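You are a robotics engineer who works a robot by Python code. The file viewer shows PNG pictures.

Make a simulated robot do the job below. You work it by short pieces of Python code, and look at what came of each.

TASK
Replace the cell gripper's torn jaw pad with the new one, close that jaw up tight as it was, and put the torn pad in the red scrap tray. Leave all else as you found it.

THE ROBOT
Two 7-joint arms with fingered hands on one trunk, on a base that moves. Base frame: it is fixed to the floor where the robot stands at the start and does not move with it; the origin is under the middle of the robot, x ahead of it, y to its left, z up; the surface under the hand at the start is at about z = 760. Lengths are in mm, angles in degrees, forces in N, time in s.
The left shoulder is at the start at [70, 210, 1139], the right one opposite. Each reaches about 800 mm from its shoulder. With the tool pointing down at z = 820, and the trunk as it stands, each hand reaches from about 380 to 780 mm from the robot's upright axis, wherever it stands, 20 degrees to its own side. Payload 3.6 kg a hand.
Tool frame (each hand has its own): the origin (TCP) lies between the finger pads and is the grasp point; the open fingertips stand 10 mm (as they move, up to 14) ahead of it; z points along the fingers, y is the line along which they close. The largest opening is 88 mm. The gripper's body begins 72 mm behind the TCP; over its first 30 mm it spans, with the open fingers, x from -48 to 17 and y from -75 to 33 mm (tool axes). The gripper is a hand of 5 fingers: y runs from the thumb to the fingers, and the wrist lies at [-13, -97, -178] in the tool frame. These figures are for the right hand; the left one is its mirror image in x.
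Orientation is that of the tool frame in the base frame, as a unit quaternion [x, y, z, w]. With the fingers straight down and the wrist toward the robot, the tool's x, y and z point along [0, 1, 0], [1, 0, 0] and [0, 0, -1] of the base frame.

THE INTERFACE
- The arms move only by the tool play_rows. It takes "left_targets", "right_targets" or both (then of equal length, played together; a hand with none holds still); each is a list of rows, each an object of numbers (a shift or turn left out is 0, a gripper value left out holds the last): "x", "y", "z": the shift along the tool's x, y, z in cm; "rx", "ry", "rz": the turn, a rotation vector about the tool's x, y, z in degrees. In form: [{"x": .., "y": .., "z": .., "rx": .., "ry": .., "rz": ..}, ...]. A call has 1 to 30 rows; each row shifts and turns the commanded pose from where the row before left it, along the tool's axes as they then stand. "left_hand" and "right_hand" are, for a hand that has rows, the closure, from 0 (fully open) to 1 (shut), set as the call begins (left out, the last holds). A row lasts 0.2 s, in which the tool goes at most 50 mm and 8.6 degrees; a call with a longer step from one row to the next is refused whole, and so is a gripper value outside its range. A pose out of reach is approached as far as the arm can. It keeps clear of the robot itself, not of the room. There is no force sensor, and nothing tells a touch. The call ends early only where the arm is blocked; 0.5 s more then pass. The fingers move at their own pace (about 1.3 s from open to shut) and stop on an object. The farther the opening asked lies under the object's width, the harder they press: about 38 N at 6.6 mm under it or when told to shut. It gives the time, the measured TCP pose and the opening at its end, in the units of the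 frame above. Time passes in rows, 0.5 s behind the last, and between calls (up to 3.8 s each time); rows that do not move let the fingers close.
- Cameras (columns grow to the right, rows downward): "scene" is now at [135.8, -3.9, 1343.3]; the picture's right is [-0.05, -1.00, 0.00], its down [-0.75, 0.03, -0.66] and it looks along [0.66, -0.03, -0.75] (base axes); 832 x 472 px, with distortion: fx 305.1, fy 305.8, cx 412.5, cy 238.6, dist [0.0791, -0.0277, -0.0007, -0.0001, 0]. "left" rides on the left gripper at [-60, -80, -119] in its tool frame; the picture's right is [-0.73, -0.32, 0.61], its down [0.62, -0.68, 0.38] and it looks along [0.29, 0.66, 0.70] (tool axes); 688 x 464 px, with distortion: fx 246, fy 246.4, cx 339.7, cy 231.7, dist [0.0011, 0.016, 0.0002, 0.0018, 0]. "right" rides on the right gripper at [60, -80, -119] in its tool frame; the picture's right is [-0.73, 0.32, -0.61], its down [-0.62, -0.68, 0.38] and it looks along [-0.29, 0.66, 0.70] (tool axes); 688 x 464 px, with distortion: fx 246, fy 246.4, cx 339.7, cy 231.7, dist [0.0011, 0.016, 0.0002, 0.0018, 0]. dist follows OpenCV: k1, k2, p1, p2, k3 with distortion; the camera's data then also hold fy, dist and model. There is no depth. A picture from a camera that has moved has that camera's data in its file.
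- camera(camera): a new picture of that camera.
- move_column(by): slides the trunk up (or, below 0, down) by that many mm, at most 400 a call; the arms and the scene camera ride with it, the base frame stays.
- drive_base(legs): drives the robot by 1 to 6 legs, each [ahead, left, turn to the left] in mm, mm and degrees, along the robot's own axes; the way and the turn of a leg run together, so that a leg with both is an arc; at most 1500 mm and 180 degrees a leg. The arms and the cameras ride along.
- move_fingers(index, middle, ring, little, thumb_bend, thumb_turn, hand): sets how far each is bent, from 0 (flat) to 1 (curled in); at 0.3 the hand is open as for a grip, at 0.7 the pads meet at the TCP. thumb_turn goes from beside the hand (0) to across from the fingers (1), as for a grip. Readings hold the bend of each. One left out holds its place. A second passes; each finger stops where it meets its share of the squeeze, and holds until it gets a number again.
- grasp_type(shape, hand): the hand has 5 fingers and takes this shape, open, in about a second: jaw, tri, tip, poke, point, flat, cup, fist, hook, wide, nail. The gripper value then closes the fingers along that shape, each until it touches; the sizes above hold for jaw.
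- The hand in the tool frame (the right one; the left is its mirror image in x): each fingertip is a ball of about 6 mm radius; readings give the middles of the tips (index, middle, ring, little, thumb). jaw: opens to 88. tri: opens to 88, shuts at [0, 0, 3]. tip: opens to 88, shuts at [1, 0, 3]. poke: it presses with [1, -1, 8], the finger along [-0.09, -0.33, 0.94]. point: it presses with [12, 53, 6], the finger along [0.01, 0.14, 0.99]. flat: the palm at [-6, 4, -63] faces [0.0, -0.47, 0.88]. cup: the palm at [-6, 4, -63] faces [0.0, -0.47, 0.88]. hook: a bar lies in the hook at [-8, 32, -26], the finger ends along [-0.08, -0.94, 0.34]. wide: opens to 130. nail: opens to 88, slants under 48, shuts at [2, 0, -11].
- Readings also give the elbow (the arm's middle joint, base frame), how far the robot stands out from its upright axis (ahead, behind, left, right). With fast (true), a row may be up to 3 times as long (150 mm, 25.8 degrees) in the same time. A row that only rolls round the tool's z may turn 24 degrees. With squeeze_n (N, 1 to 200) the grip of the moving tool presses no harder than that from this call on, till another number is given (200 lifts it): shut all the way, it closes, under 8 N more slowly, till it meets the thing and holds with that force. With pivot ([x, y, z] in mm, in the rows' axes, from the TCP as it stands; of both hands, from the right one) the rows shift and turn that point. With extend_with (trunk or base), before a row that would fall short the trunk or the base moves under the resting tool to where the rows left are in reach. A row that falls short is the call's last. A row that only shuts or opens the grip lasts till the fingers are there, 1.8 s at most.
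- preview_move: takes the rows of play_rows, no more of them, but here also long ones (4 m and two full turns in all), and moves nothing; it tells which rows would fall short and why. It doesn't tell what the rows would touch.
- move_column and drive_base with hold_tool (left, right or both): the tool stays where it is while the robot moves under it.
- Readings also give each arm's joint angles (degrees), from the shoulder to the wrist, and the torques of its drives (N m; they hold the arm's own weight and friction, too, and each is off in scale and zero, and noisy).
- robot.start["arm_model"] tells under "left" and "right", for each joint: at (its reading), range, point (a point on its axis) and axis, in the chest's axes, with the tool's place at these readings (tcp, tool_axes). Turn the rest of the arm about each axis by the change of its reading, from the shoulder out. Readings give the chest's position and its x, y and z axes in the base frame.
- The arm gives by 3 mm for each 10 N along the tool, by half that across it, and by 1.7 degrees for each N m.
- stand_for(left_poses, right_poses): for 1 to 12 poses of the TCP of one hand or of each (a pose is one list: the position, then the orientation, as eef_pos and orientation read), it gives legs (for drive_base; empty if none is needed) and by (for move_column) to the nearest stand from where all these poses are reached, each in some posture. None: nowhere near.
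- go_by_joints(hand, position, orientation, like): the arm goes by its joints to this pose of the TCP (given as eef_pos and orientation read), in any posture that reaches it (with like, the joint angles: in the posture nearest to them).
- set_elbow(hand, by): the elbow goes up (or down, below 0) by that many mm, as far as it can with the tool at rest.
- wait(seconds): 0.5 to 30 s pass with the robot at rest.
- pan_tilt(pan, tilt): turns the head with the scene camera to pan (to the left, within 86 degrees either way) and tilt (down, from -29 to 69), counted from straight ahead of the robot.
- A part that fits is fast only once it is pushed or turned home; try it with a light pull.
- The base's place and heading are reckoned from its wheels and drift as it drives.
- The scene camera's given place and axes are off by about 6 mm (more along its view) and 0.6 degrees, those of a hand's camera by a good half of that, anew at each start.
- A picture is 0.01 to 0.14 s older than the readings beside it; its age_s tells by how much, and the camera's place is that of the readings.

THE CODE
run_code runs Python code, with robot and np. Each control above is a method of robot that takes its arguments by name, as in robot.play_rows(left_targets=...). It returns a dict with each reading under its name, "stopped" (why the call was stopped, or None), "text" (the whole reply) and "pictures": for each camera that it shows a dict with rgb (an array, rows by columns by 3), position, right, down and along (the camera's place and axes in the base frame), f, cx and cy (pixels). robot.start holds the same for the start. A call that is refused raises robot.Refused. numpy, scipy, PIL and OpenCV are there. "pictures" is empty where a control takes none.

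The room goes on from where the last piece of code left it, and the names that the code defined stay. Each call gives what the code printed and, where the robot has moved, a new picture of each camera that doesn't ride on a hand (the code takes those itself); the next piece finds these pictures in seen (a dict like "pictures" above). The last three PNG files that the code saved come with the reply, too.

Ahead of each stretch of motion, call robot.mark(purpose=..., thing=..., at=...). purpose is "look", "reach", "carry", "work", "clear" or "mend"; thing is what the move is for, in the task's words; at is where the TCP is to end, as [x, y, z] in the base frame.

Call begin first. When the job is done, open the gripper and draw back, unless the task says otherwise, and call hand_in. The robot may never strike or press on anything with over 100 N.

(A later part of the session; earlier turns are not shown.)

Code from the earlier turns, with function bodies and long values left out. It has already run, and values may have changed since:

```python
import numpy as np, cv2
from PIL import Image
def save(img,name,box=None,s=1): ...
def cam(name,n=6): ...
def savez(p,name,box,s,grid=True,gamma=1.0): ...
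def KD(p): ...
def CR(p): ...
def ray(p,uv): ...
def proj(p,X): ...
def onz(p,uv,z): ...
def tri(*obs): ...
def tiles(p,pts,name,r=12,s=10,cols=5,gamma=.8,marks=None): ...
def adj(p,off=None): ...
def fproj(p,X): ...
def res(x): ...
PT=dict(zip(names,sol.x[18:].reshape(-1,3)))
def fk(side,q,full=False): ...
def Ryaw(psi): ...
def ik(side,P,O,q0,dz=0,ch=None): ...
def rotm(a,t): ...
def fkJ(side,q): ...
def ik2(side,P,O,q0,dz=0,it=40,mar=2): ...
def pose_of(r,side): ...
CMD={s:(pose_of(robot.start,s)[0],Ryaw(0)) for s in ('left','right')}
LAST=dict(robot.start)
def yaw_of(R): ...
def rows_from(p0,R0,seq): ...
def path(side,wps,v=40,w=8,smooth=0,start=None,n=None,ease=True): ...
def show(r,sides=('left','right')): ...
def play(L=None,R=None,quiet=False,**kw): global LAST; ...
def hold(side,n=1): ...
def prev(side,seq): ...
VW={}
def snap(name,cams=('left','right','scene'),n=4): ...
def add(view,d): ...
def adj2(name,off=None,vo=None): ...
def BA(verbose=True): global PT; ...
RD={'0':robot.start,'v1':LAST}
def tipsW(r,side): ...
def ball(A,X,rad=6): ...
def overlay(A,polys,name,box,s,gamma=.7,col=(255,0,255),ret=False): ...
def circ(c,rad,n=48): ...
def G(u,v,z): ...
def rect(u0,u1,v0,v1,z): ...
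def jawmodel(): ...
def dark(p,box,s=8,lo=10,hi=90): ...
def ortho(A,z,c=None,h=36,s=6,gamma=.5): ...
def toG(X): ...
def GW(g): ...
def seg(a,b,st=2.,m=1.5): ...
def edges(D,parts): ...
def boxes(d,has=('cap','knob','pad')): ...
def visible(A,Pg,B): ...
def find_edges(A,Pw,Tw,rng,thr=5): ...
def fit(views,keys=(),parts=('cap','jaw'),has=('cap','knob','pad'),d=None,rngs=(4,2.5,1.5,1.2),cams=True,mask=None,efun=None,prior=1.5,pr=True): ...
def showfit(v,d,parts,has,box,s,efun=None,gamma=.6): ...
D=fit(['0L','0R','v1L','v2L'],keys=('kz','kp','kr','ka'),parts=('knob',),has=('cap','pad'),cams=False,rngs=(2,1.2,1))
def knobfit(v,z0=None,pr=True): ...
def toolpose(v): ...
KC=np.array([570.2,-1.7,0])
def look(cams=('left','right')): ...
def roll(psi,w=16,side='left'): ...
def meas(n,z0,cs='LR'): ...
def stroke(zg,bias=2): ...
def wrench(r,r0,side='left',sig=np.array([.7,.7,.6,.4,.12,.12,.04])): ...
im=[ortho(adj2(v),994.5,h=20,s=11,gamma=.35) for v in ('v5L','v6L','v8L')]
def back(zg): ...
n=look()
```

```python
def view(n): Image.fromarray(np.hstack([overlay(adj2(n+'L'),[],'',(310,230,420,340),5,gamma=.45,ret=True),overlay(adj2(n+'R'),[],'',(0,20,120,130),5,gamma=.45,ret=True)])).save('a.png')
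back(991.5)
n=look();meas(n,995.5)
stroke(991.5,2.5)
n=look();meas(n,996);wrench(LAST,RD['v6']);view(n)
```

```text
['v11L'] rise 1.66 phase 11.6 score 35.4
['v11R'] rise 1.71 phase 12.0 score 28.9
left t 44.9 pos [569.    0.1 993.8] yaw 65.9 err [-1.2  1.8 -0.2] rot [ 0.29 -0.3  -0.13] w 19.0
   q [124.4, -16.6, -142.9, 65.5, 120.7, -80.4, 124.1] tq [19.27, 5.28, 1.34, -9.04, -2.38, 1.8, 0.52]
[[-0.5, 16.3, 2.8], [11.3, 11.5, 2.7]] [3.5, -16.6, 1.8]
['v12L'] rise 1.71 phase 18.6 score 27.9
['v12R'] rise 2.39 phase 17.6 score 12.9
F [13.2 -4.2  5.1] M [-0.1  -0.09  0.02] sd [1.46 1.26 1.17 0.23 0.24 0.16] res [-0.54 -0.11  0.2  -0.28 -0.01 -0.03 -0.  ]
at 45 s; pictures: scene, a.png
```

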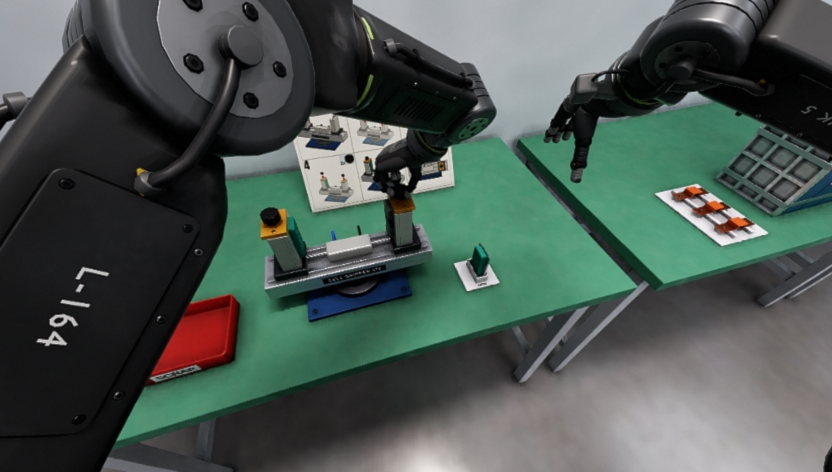

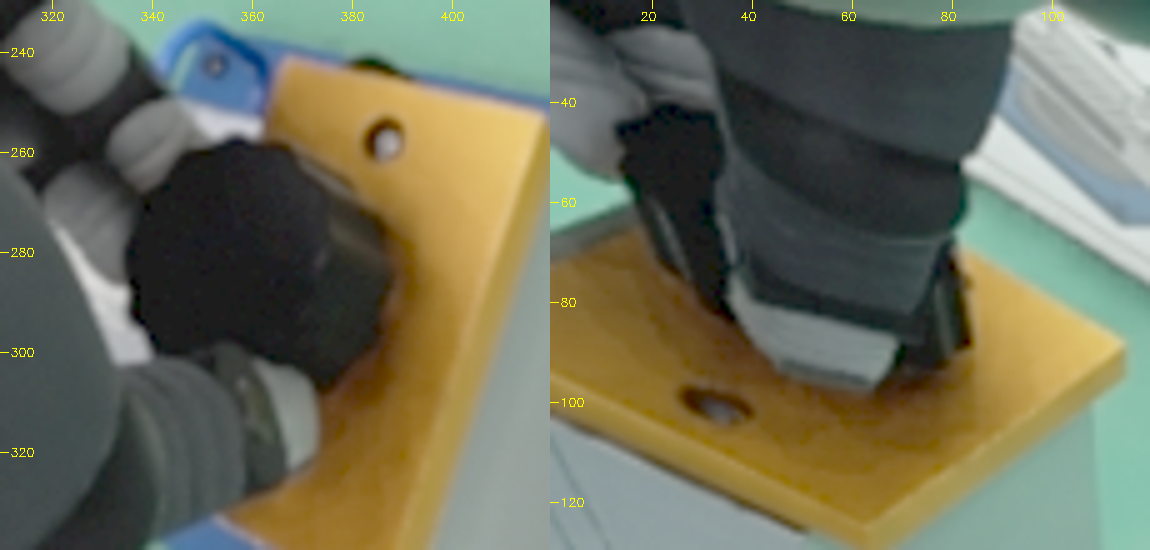

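```python
def stroke(zg,bias=2,sq=15,w=10):
    play(L=[(KC+[0,0,zg],CMD['left'][1])],left_hand=1.0,squeeze_n=sq,quiet=True)
    s=[(KC+[0,0,zg+bias],CMD['left'][1])]
    s+=path('left',[(s[0][0],Ryaw(66))],w=w,start=s[0])
    r=play(L=s);print(r['left_fingertips'][:2],r['left_fingertips'][4])
back(992)
n=look();meas(n,996)
stroke(992,2.5)
n=look();meas(n,996.7);wrench(LAST,RD['v6']);view(n)
```

```text
['v13L'] rise 2.31 phase 16.8 score 28.9
['v13R'] rise 2.20 phase 16.4 score 23.0
left t 57.1 pos [569.9  -0.5 994. ] yaw 66.2 err [-0.3  1.2 -0.5] rot [ 0.34 -0.07  0.23] w 20.2
   q [123.9, -17.0, -143.1, 64.6, 121.1, -80.9, 123.9] tq [16.7, 3.99, 1.48, -5.97, -0.96, 0.05, 0.16]
[[-7.9, 15.8, 4.1], [7.1, 15.6, 3.7]] [1.9, -17.8, 2.4]
['v14L'] rise 2.09 phase 6.5 score 24.5
['v14R'] rise 3.12 phase 8.5 score 14.0
F [ 2.8 -1.   3.7] M [ 0.02 -0.04  0.08] sd [1.46 1.26 1.16 0.23 0.24 0.16] res [-0.21  0.27  0.27 -0.04 -0.01 -0.01 -0.  ]
at 57 s; pictures: scene, a.png
```

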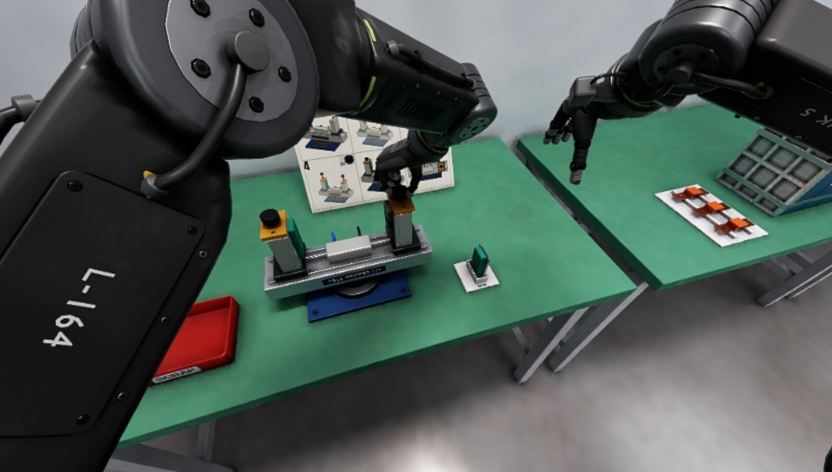

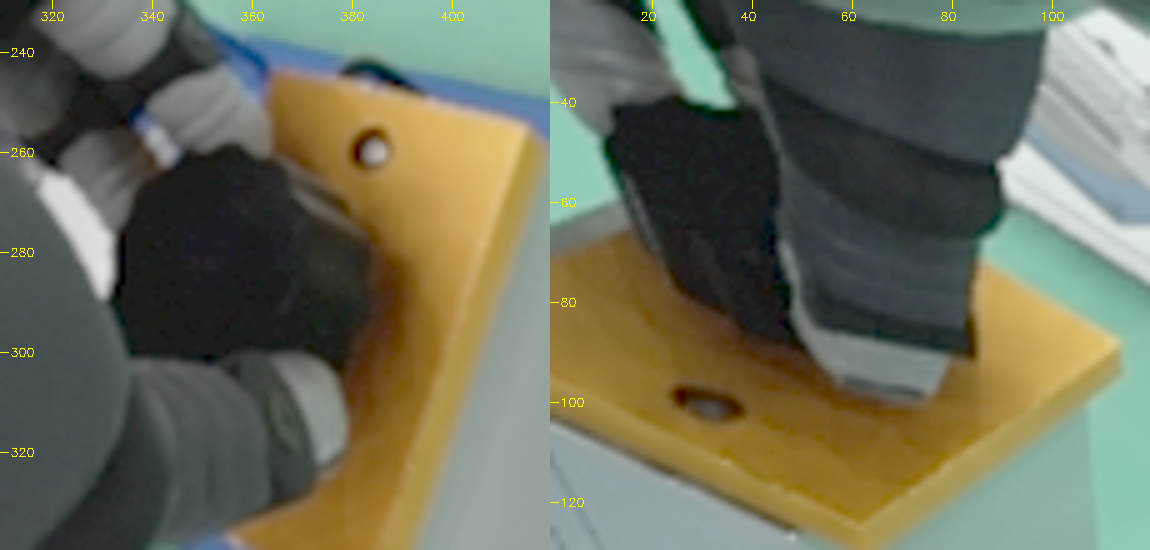

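```python
back(992.5)
n=look();meas(n,996.7)
stroke(992.5,2.5)
n=look();meas(n,997.3);wrench(LAST,RD['v6']);view(n)
```

```text
['v15L'] rise 2.79 phase 8.9 score 35.7
['v15R'] rise 2.86 phase 7.2 score 29.1
left t 67.3 pos [571.8  -1.5 993.7] yaw 65.9 err [ 1.6  0.2 -1.3] rot [ 0.31 -0.18 -0.13] w 19.2
   q [124.1, -16.8, -143.0, 64.6, 120.9, -80.9, 123.6] tq [17.75, 4.38, 1.07, -6.72, -1.34, 0.19, 0.26]
[[-6.8, 15.1, 3.3], [7.9, 15.4, 3.7]] [1.0, -19.1, 2.9]
['v16L'] rise 2.58 phase 1.8 score 23.6
['v16R'] rise 3.81 phase 2.9 score 12.4
F [ 4.6 -1.   5. ] M [ 0.02 -0.07  0.11] sd [1.47 1.26 1.16 0.23 0.24 0.16] res [-0.35  0.36  0.41 -0.08 -0.01 -0.01 -0.  ]
at 67 s; pictures: scene, a.png
```

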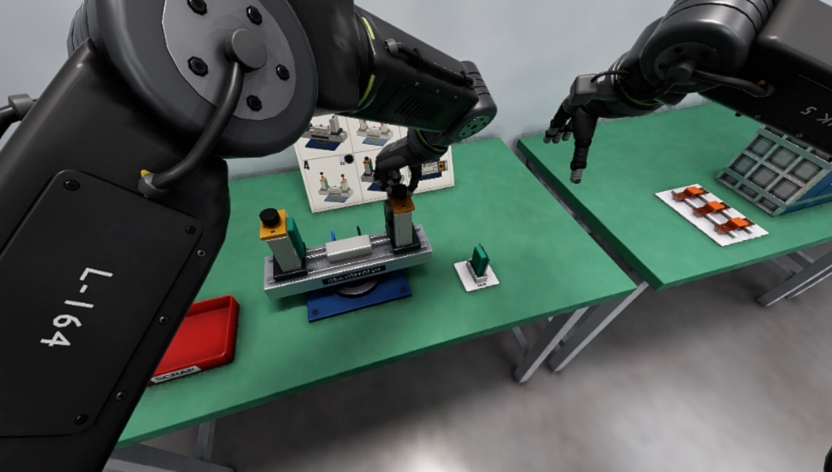

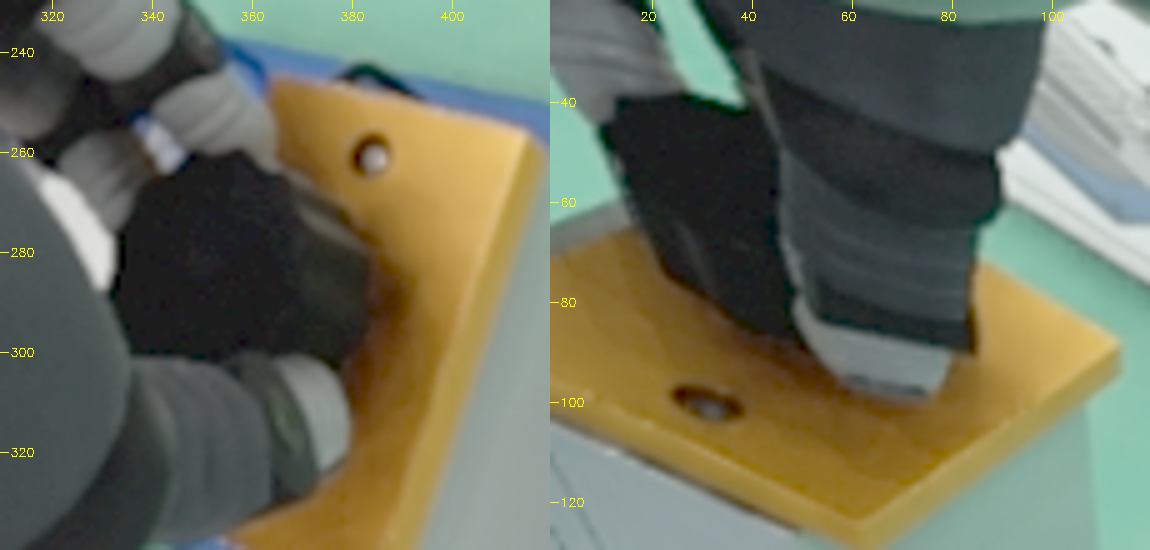

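```python
back(993.1)
n=look();meas(n,997.3)
stroke(993.1,2.5)
n=look();meas(n,998);wrench(LAST,RD['v6']);view(n)
```

```text
['v17L'] rise 3.42 phase 2.4 score 31.5
['v17R'] rise 3.43 phase 2.1 score 29.2
left t 77.6 pos [570.9   0.3 994.3] yaw 66.0 err [ 0.7  2.  -1.3] rot [ 0.09 -0.14 -0.01] w 19.5
   q [124.3, -16.7, -142.9, 64.9, 121.0, -80.9, 123.6] tq [16.51, 4.5, 1.12, -6.93, -1.46, 0.44, 0.27]
[[-6.7, 15.9, 3.5], [7.3, 15.4, 3.1]] [0.8, -19.1, 2.9]
['v18L'] rise 3.17 phase 27.2 score 24.5
['v18R'] rise 4.25 phase 29.8 score 9.7
F [ 6.7 -1.2  3.1] M [0.08 0.01 0.12] sd [1.46 1.26 1.16 0.23 0.24 0.16] res [0.16 0.27 0.08 0.12 0.   0.01 0.  ]
at 78 s; pictures: scene, a.png
```

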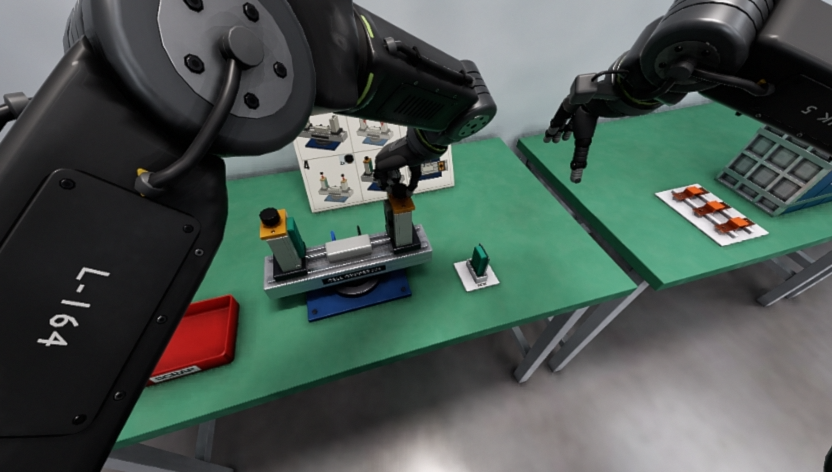

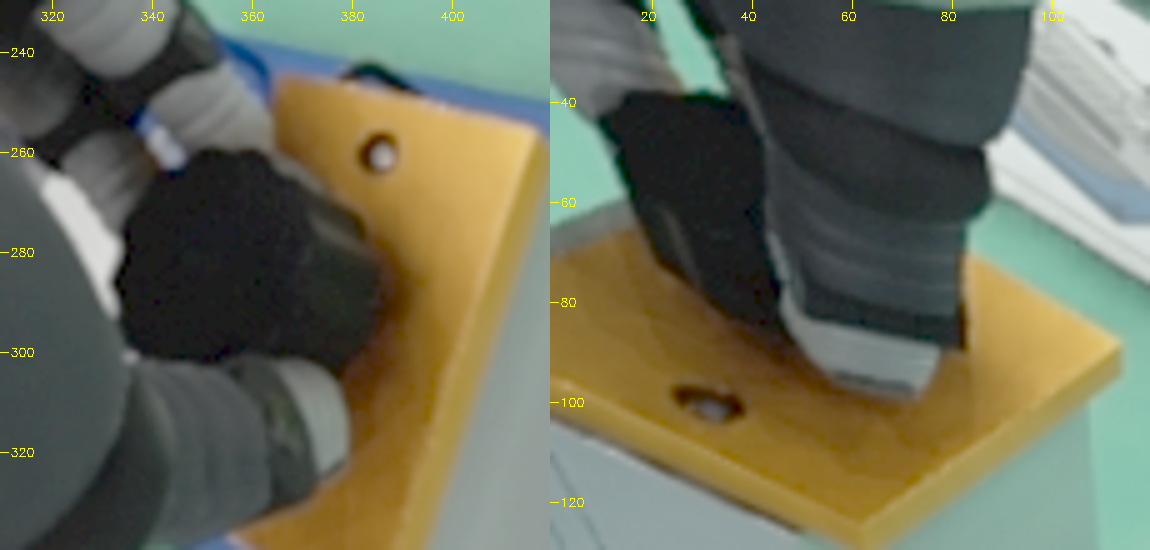

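```python
def stroke(zg,bias=3,sq=15):
    play(L=[(KC+[0,0,zg],CMD['left'][1])],left_hand=1.0,squeeze_n=sq,quiet=True)
    r=play(L=path('left',[(KC+[-1.5,0,zg+bias],Ryaw(66))],w=8.4));print(r['left_fingertips'][:2],r['left_fingertips'][4])
back(993.7)
n=look();meas(n,998)
stroke(993.7,3)
n=look();meas(n,998.6);wrench(LAST,RD['v6']);view(n)
```

```text
['v19L'] rise 3.87 phase 26.9 score 29.7
['v19R'] rise 3.92 phase 27.3 score 22.4
left t 88.9 pos [569.1  -0.9 994.8] yaw 66.1 err [ 0.4  0.8 -1.9] rot [ 0.06 -0.25  0.1 ] w 20.7
   q [124.8, -16.5, -142.8, 65.6, 121.1, -80.6, 124.2] tq [16.81, 4.08, 1.18, -6.25, -1.03, -0.05, 0.18]
[[-7.5, 17.2, 2.7], [7.1, 15.7, 3.2]] [-0.1, -19.1, 1.3]
['v20L'] rise 3.82 phase 26.1 score 27.3
['v20R'] rise 4.82 phase 24.8 score 10.0
F [ 3.2 -0.7  4.2] M [0.05 0.01 0.13] sd [1.46 1.26 1.16 0.23 0.24 0.16] res [-0.1   0.43  0.39  0.08 -0.02 -0.    0.  ]
at 89 s; pictures: scene, a.png
```

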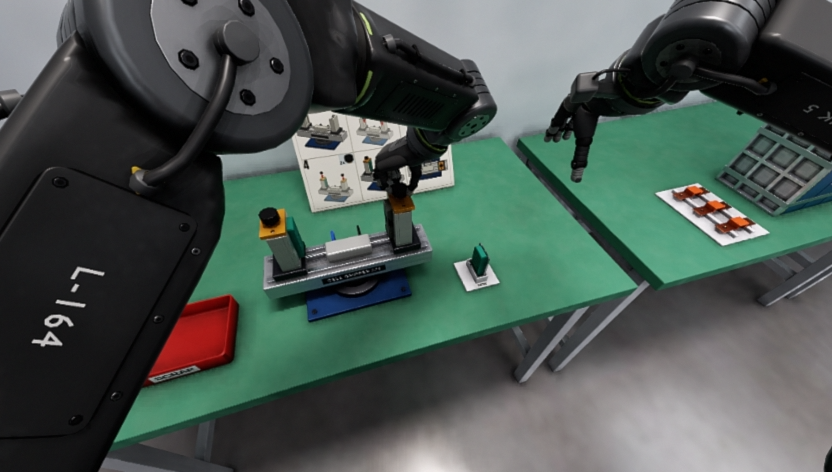

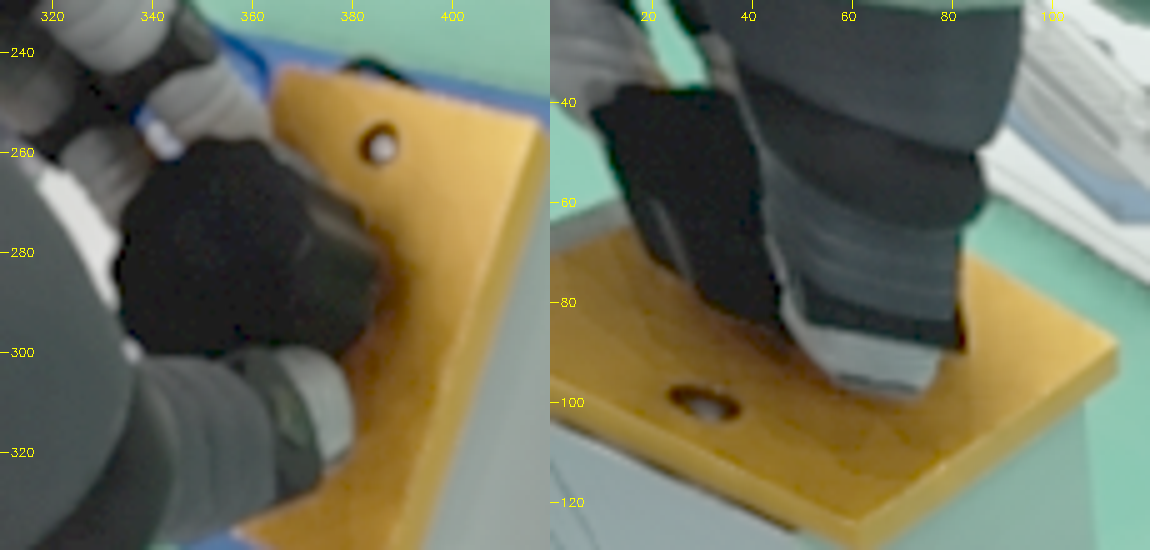

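```python
back(994.3)
n=look();meas(n,998.5)
stroke(994.3,3)
n=look();meas(n,999.2);wrench(LAST,RD['v6']);view(n)
```

```text
['v21L'] rise 4.66 phase 25.6 score 29.3
['v21R'] rise 4.54 phase 24.6 score 20.5
left t 100.8 pos [569.6  -1.5 995.7] yaw 66.1 err [ 0.9  0.2 -1.6] rot [-0.18  0.27  0.1 ] w 20.5
   q [124.4, -16.5, -142.4, 65.0, 121.1, -81.1, 123.9] tq [13.64, 2.64, 2.35, -4.54, -0.08, -0.03, -0.01]
[[-7.2, 16.4, 2.8], [8.1, 14.8, 4.2]] [0.7, -17.9, 2.1]
['v22L'] rise 5.67 phase 28.9 score 25.4
['v22R'] rise 6.65 phase 25.8 score 12.8
F [ 0.1 -2.  -0.3] M [0.09 0.07 0.11] sd [1.46 1.26 1.16 0.23 0.24 0.16] res [ 0.34  0.33  0.09  0.26 -0.    0.02  0.  ]
at 101 s; pictures: scene, a.png
```

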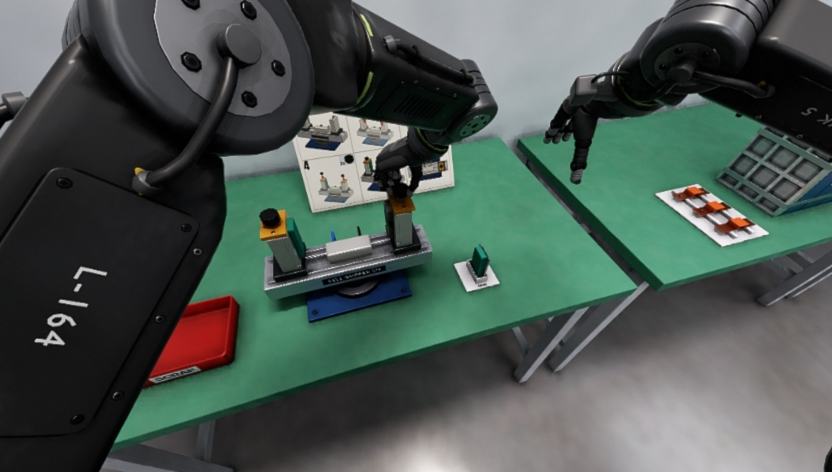

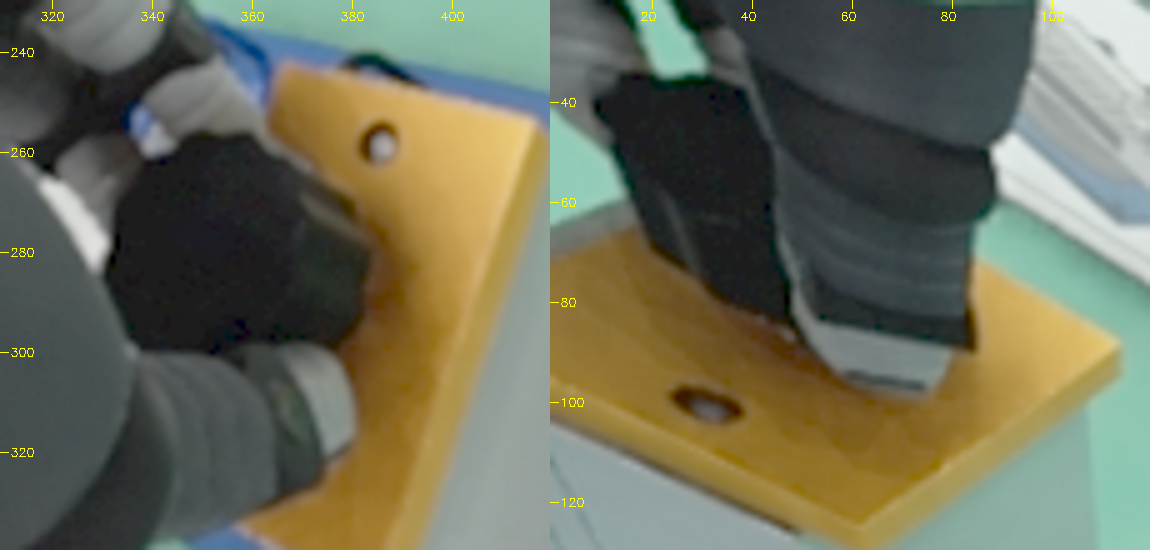

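```python
robot.mark(purpose='carry',thing="knob",at=[569,-2,1027])
r=play(L=path('left',[(CMD['left'][0]+[0,0,30],Ryaw(60))],v=8,w=2)); print(r['left_fingertips'])
n=look(('left','right','scene'));wrench(LAST,RD['v6'])
fit([n+'L',n+'R'],has=('cap','pad'))
Image.fromarray(np.hstack([overlay(adj2(n+'L'),[],'',(310,230,450,370),5,gamma=.5,ret=True),overlay(adj2(n+'R'),[],'',(0,0,130,140),5,gamma=.5,ret=True)])).save('a.png')
savez(VW[n+'S'],'b.png',(370,150,440,225),11,gamma=.6)
```

```text
left t 102.4 pos [ 569.9   -3.2 1025.9] yaw 60.3 err [ 1.2 -1.5 -1.4] rot [0.17 0.19 0.34] w 20.4
   q [128.4, -14.2, -139.9, 68.1, 119.0, -80.4, 119.1] tq [13.71, 3.24, 2.22, -4.77, -0.36, -0.24, -0.03]
[[-7.2, 16.4, 2.8], [7.3, 16.9, 3.7], [20.6, -3.3, -55.1], [31.3, -5.1, -59.0], [1.5, -17.4, 2.3]]
F [ 0.6 -0.9  0.3] M [0.14 0.08 0.09] sd [1.46 1.27 1.14 0.23 0.24 0.16] res [ 0.65  0.21 -0.28  0.32  0.02  0.04  0.  ]
v23L 194 med 0.15 [ 0.56  0.54  3.2  -0.    0.12  0.06]
v23R 239 med 0.19 [-3.53 -0.4   1.51 -0.08  0.21 -0.16]
at 102 s; pictures: scene, a.png, b.png
```

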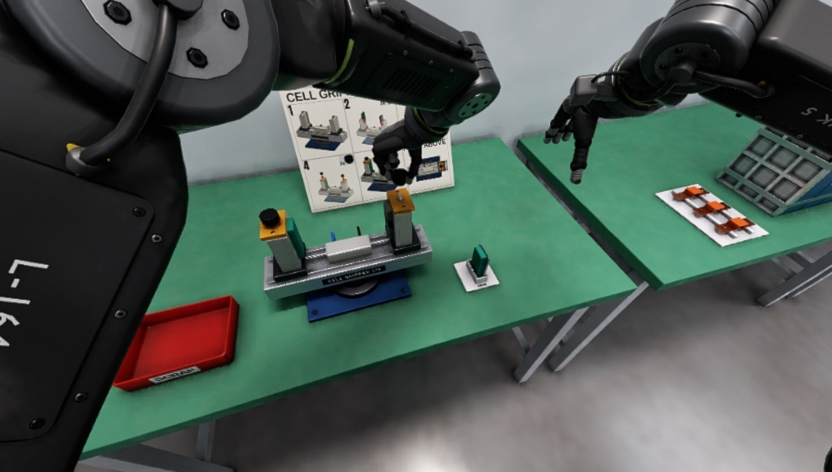

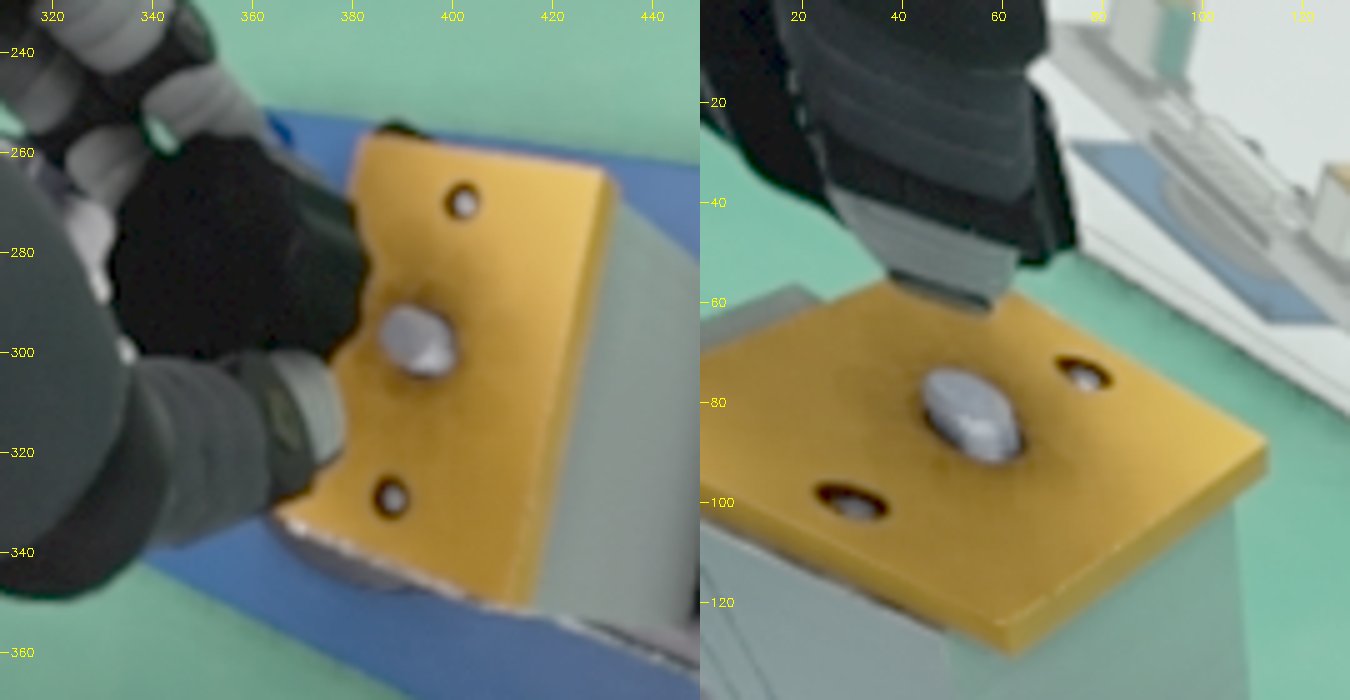

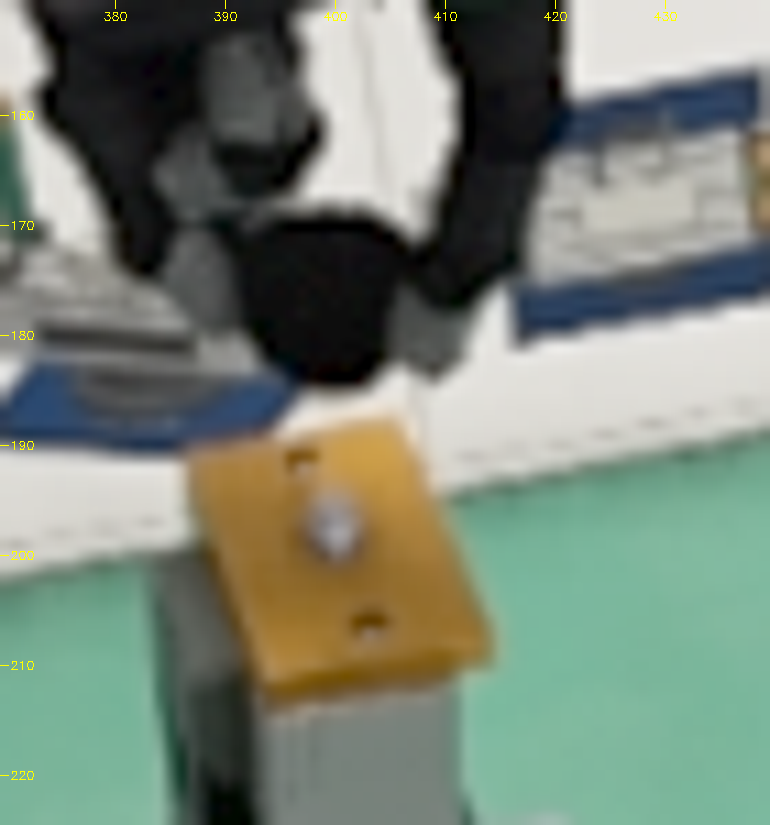

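```python
print(toG(PT['tab nr']),toG(PT['tab fl']))
KS=G(-135,95,0);print(KS)
seq=path('left',[(KS+[25,-8,1015],Ryaw(10)),(KS+[0,0,900],Ryaw(-15)),(KS+[0,0,792],Ryaw(-15))],v=35,smooth=4)
print(len(seq));prev('left',seq)
```

```text
[-202.18 -483.75  762.8 ] [451.62 707.96 764.13]
[416.8   56.94   0.  ]
14
every row is in reach
left fingertips at the last pose, as now bent (base frame): [[432.0, 45.0, 788.0], [435.0, 59.0, 787.0], [420.0, 77.0, 846.0], [421.0, 87.0, 850.0], [401.0, 62.0, 789.0]]
at 102 s; pictures: scene
```

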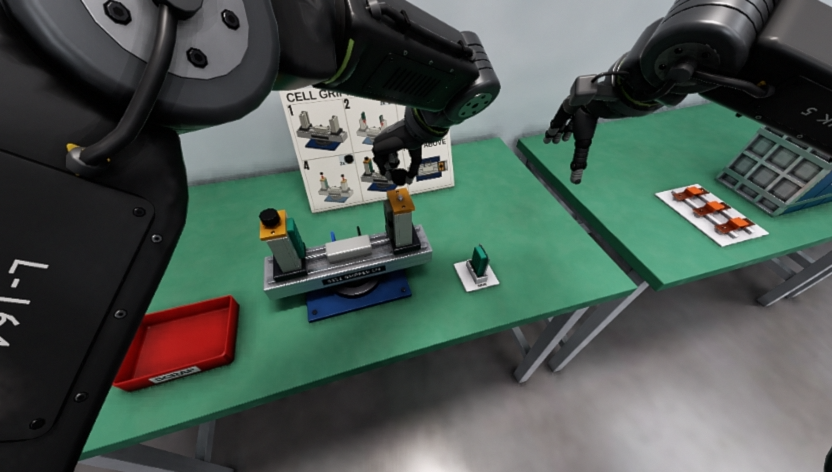

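```python
robot.mark(purpose='carry',thing="knob",at=[417,57,781])
r=play(L=seq); print(r['left_fingertips'])
n=look(('left','right','scene'));print(n)
savez(VW[n+'L'],'a.png',(0,0,688,464),2,gamma=.7)
savez(VW[n+'S'],'b.png',(320,290,420,380),9,gamma=.6)
```

```text
left t 106.4 pos [418.2  56.6 792.8] yaw -14.8 err [ 1.4  -0.34  0.8 ] rot [-0.21  0.27  0.21] w 20.1
   q [91.2, 29.5, -127.7, 125.1, 25.5, -64.2, 107.1] tq [11.43, -0.7, 5.4, 0.63, -0.3, -0.02, -0.02]
[[-7.2, 16.4, 2.8], [7.1, 14.5, 3.1], [20.6, -3.3, -55.1], [31.3, -5.1, -59.0], [0.0, -17.1, 2.4]]
v24
at 106 s; pictures: scene, a.png, b.png
```

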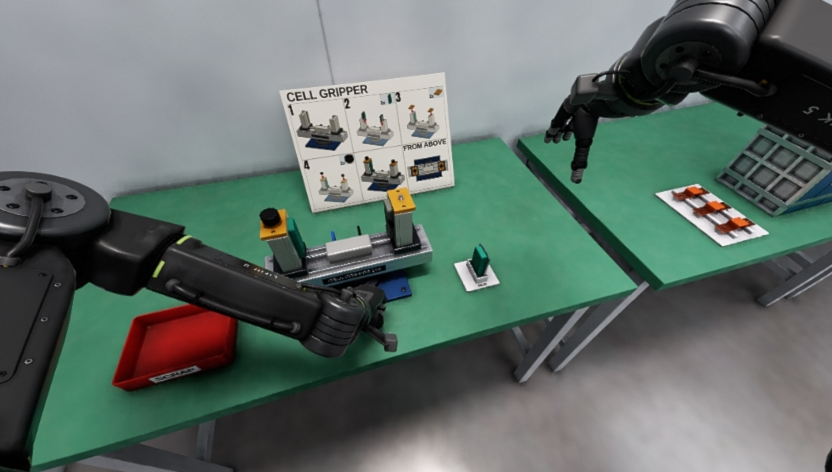

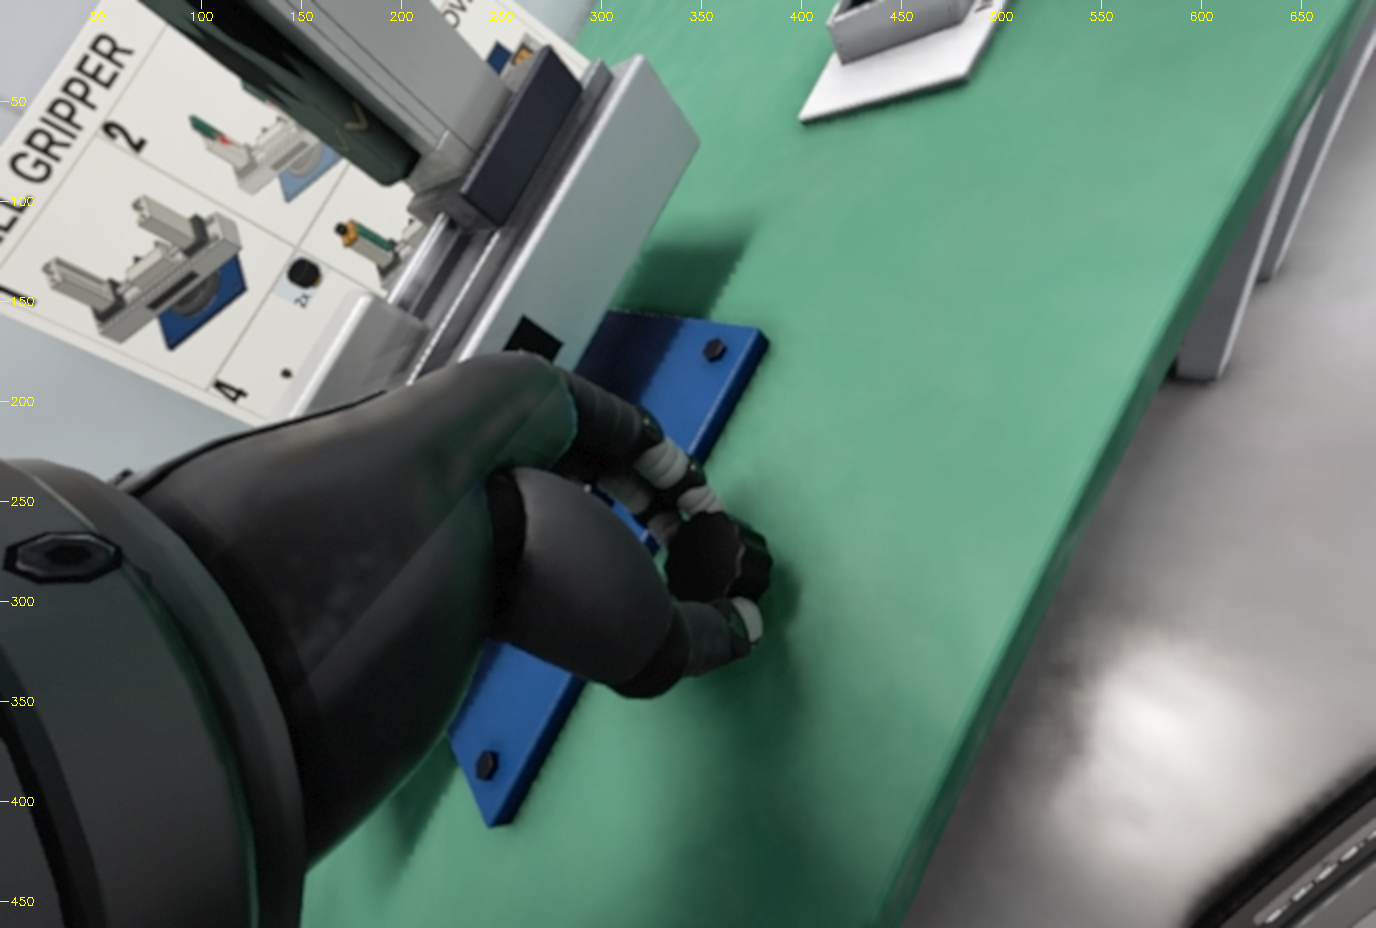

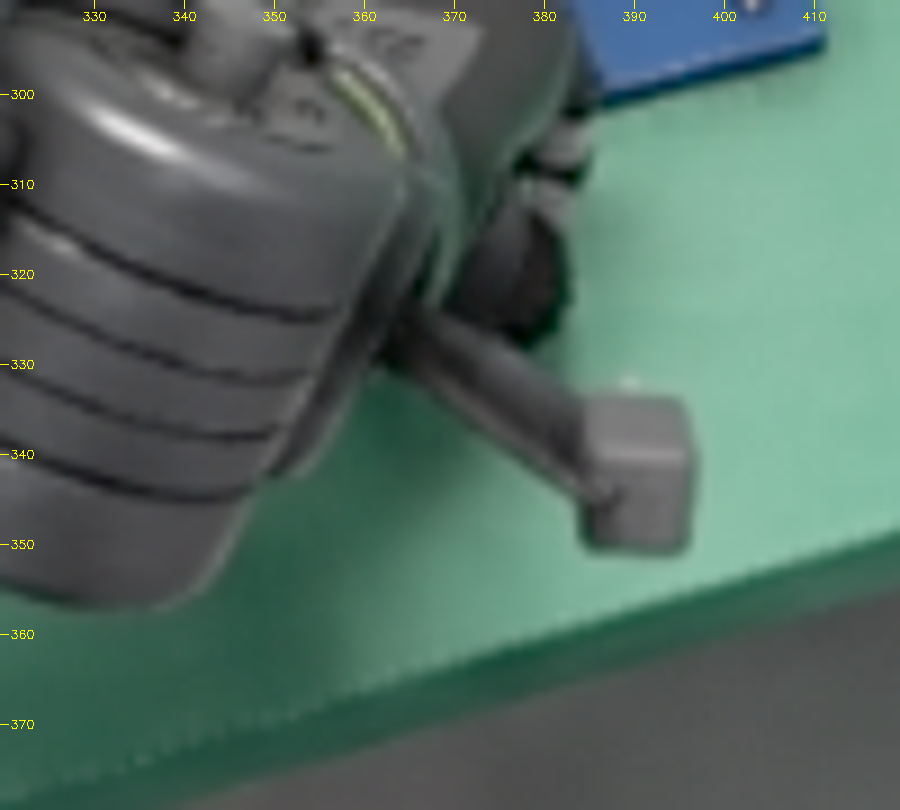

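```python
A=adj2('v24L')
ks=['bolt nr','bolt nl','card fl','card nl','beam nr','carr near left']
tiles(VW['v24L'],[fproj(A,PT[k])[0] for k in ks],'b.png',cols=6)
savez(VW['v24L'],'a.png',(10,40,170,200),6,gamma=1)
savez(VW['v24L'],'c.png',(60,0,320,130),5,gamma=.6)
```

```text
at 106 s; pictures: b.png, a.png, c.png
```

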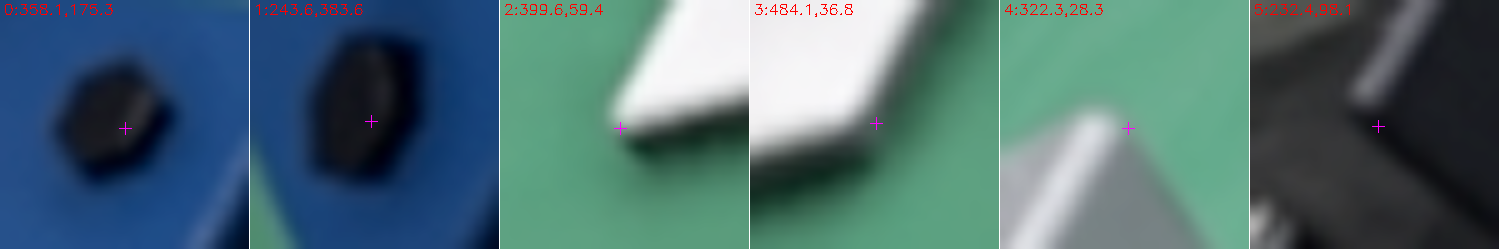

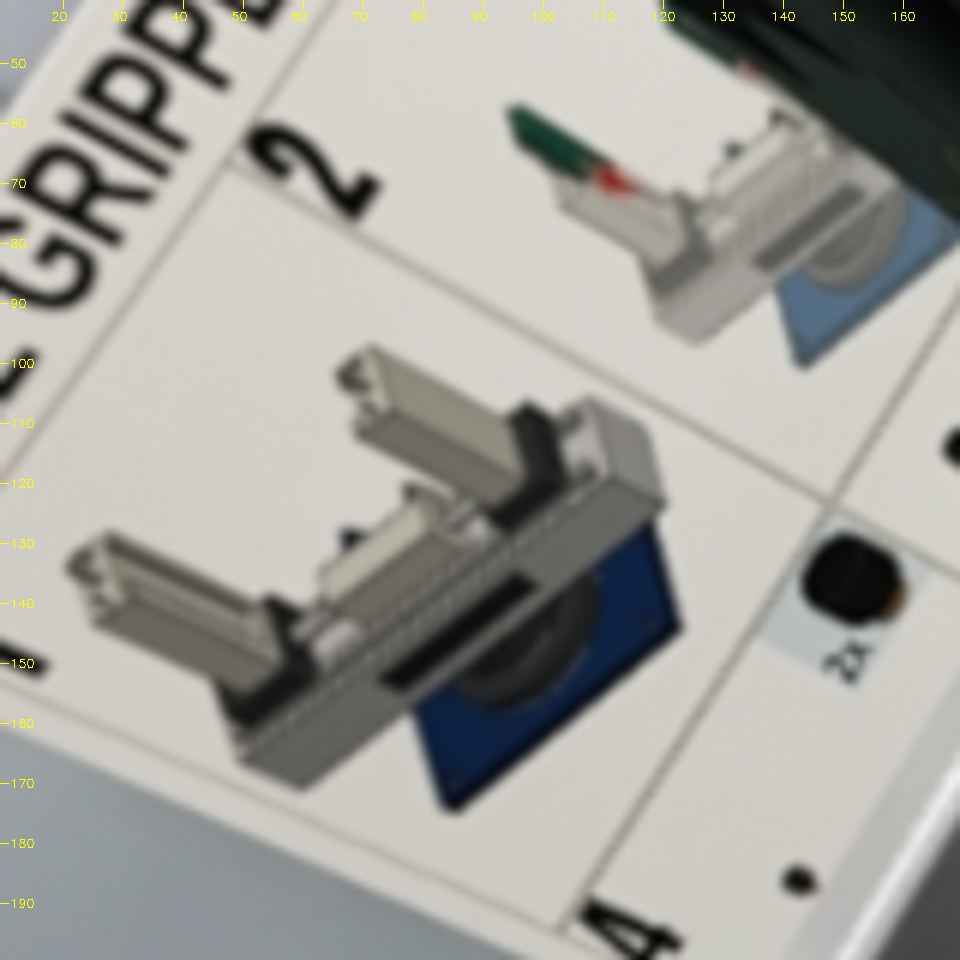

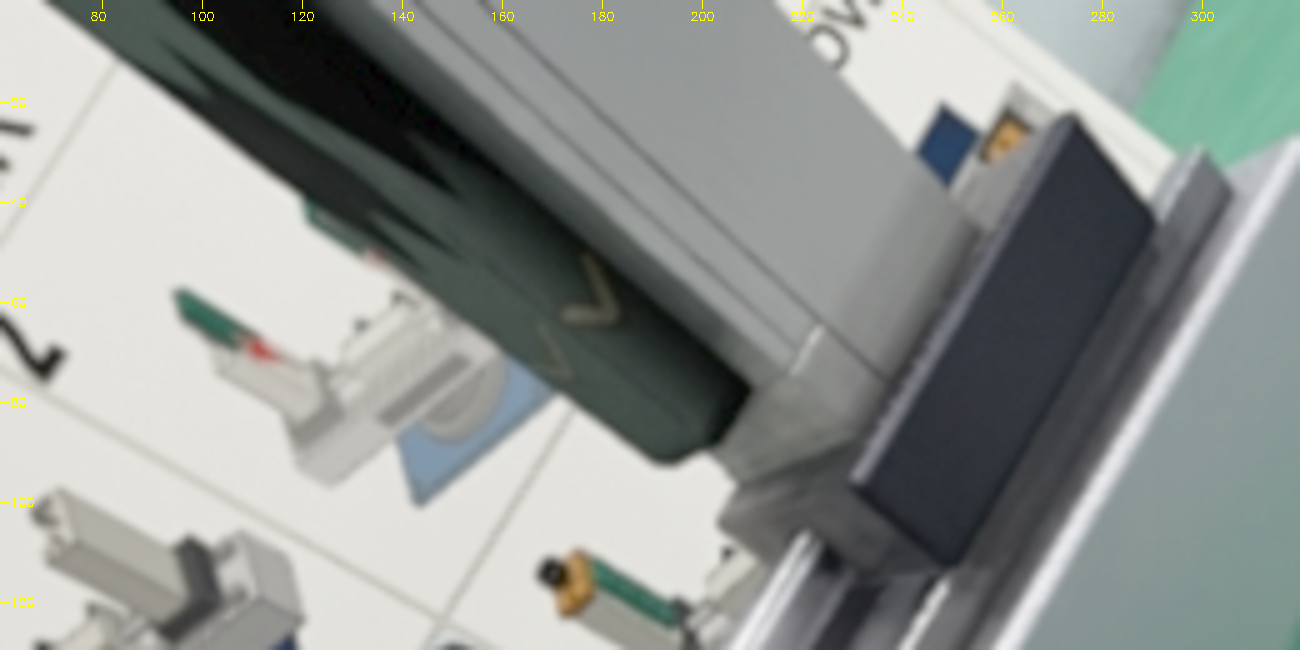

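```python
r0=LAST
r=play(L=path('left',[(KS+[0,0,778],Ryaw(-15))],v=5)); print(r['left_fingertips']);wrench(r,r0)
n=look(('left',));print(n)
Image.fromarray(np.hstack([overlay(adj2(v),[],'',(310,230,420,340),5,gamma=.5,ret=True) for v in ('v24L',n+'L')])).save('a.png')
```

```text
left t 107.6 pos [418.8  55.  778.7] yaw -14.8 err [ 2.   -1.94  0.7 ] rot [-0.21  0.27  0.21] w 20.1
   q [88.9, 28.8, -127.9, 123.3, 23.5, -64.0, 107.5] tq [11.5, -0.6, 5.25, 0.52, -0.41, -0.19, 0.03]
[[-7.2, 16.4, 2.8], [7.1, 14.5, 3.1], [20.6, -3.3, -55.1], [31.3, -5.1, -59.0], [0.0, -17.1, 2.4]]
F [0.1 0.2 0.1] M [-0.02 -0.14  0.08] sd [1.13 1.52 1.8  0.25 0.23 0.15] res [ 0.13  0.08  0.2  -0.09  0.03  0.02 -0.  ]
v25
at 108 s; pictures: scene, a.png
```

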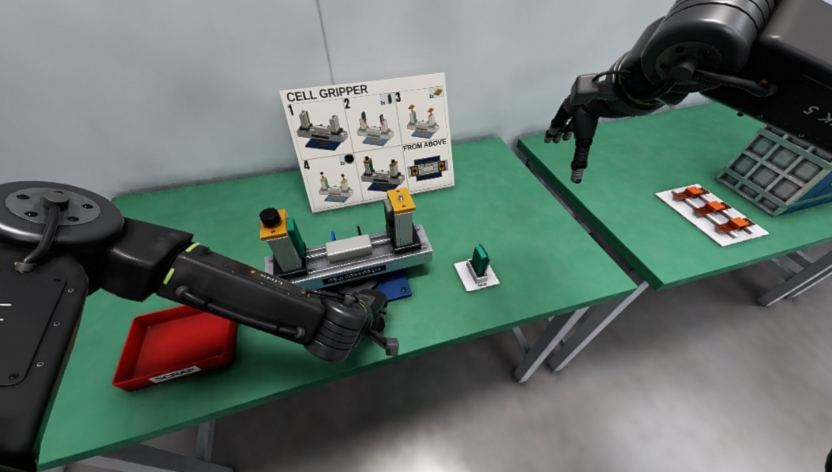

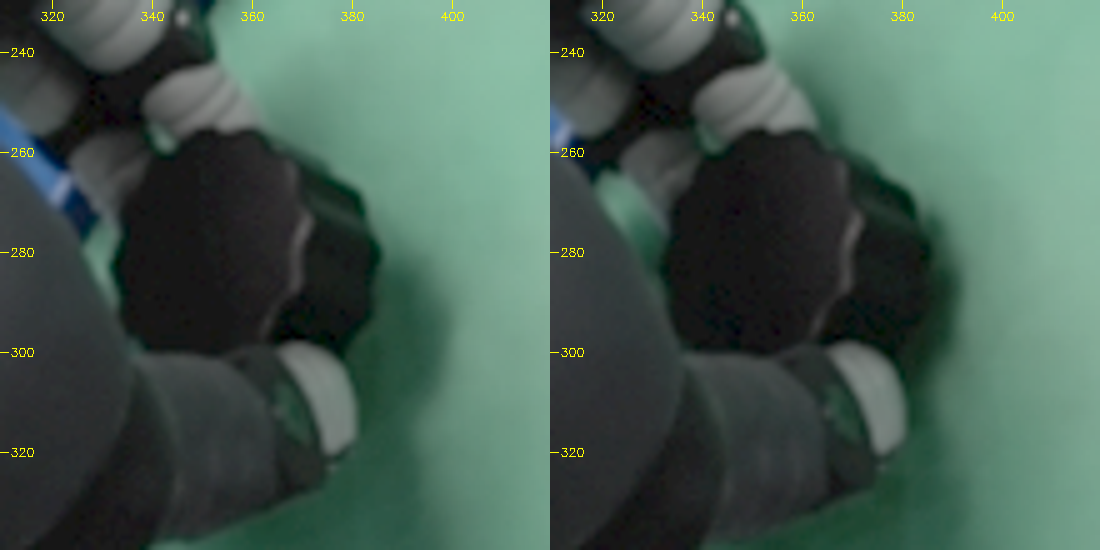

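```python
r=play(L=path('left',[(KS+[0,0,775.5],Ryaw(-15))],v=3)); print(r['left_fingertips']);w=wrench(r,r0)
n=look(('left',));print(n)
Image.fromarray(np.hstack([overlay(adj2(v),[],'',(310,230,420,340),5,gamma=.5,ret=True) for v in ('v25L',n+'L')])).save('a.png')
```

```text
left t 108.1 pos [419.7  55.8 775.7] yaw -14.8 err [ 2.9  -1.14  0.2 ] rot [-0.21  0.27  0.21] w 20.1
   q [88.5, 28.8, -128.0, 123.1, 23.2, -63.9, 107.6] tq [11.18, 0.3, 4.7, 0.3, -0.22, -0.21, -0.02]
[[-7.2, 16.4, 2.8], [7.1, 14.5, 3.1], [20.6, -3.3, -55.1], [31.3, -5.1, -59.0], [-0.9, -17.9, 2.2]]
F [ 0.3  1.6 -0.9] M [-0.13 -0.03 -0.02] sd [1.13 1.52 1.8  0.25 0.23 0.14] res [ 0.07 -0.4   0.11 -0.05  0.02 -0.01 -0.  ]
v26
at 108 s; pictures: scene, a.png
```

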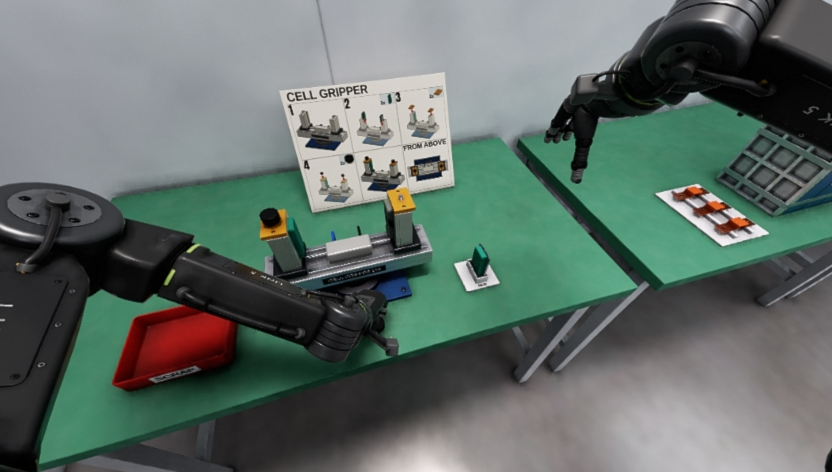

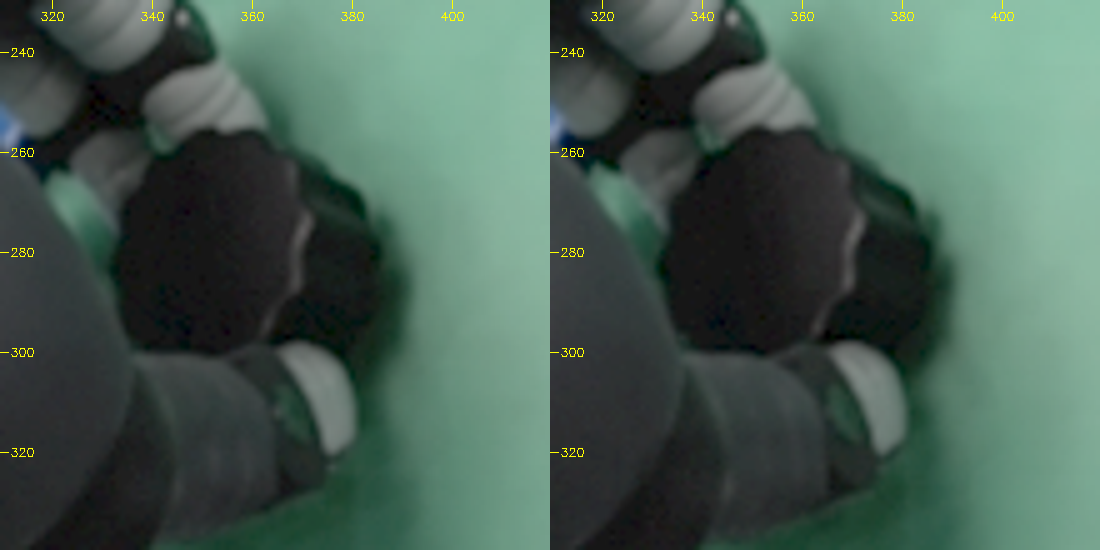

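```python
r=play(L=path('left',[(KS+[0,0,774.3],Ryaw(-15))],v=3)); print(r['left_fingertips']);w=wrench(r,r0)
if w[2]<-2:
    robot.mark(purpose='clear',thing="knob",at=[417,57,775])
    r=play(L=hold('left'),left_hand=0.45)
n=look(('left',));print(n)
Image.fromarray(np.hstack([overlay(adj2(v),[],'',(310,230,420,340),5,gamma=.5,ret=True) for v in ('v26L',n+'L')])).save('a.png')
```

```text
left t 108.6 pos [419.6  55.7 775.2] yaw -15.0 err [ 2.8  -1.24  0.9 ] rot [-0.14  0.18  0.05] w 20.2
   q [88.4, 28.9, -128.0, 123.0, 23.0, -63.9, 107.6] tq [9.81, 0.53, 3.26, 0.28, 0.07, -0.08, -0.06]
[[-7.3, 16.1, 2.5], [7.1, 14.5, 3.1], [20.6, -3.3, -55.1], [31.3, -5.1, -59.0], [-0.9, -17.9, 2.2]]
F [-0.   2.  -4.7] M [-0.22 -0.07 -0.08] sd [1.13 1.52 1.8  0.25 0.23 0.15] res [ 0.03 -0.6   0.32 -0.1   0.05 -0.02 -0.  ]
left t 110.4 pos [418.1  55.1 772.9] yaw -14.8 err [ 1.3  -1.84 -1.4 ] rot [-0.21  0.27  0.21] w 48.5
   q [88.1, 28.8, -128.1, 122.8, 22.8, -63.8, 107.7] tq [12.07, -0.14, 5.03, 0.76, -0.37, -0.11, 0.0]
v27
at 110 s; pictures: scene, a.png
```

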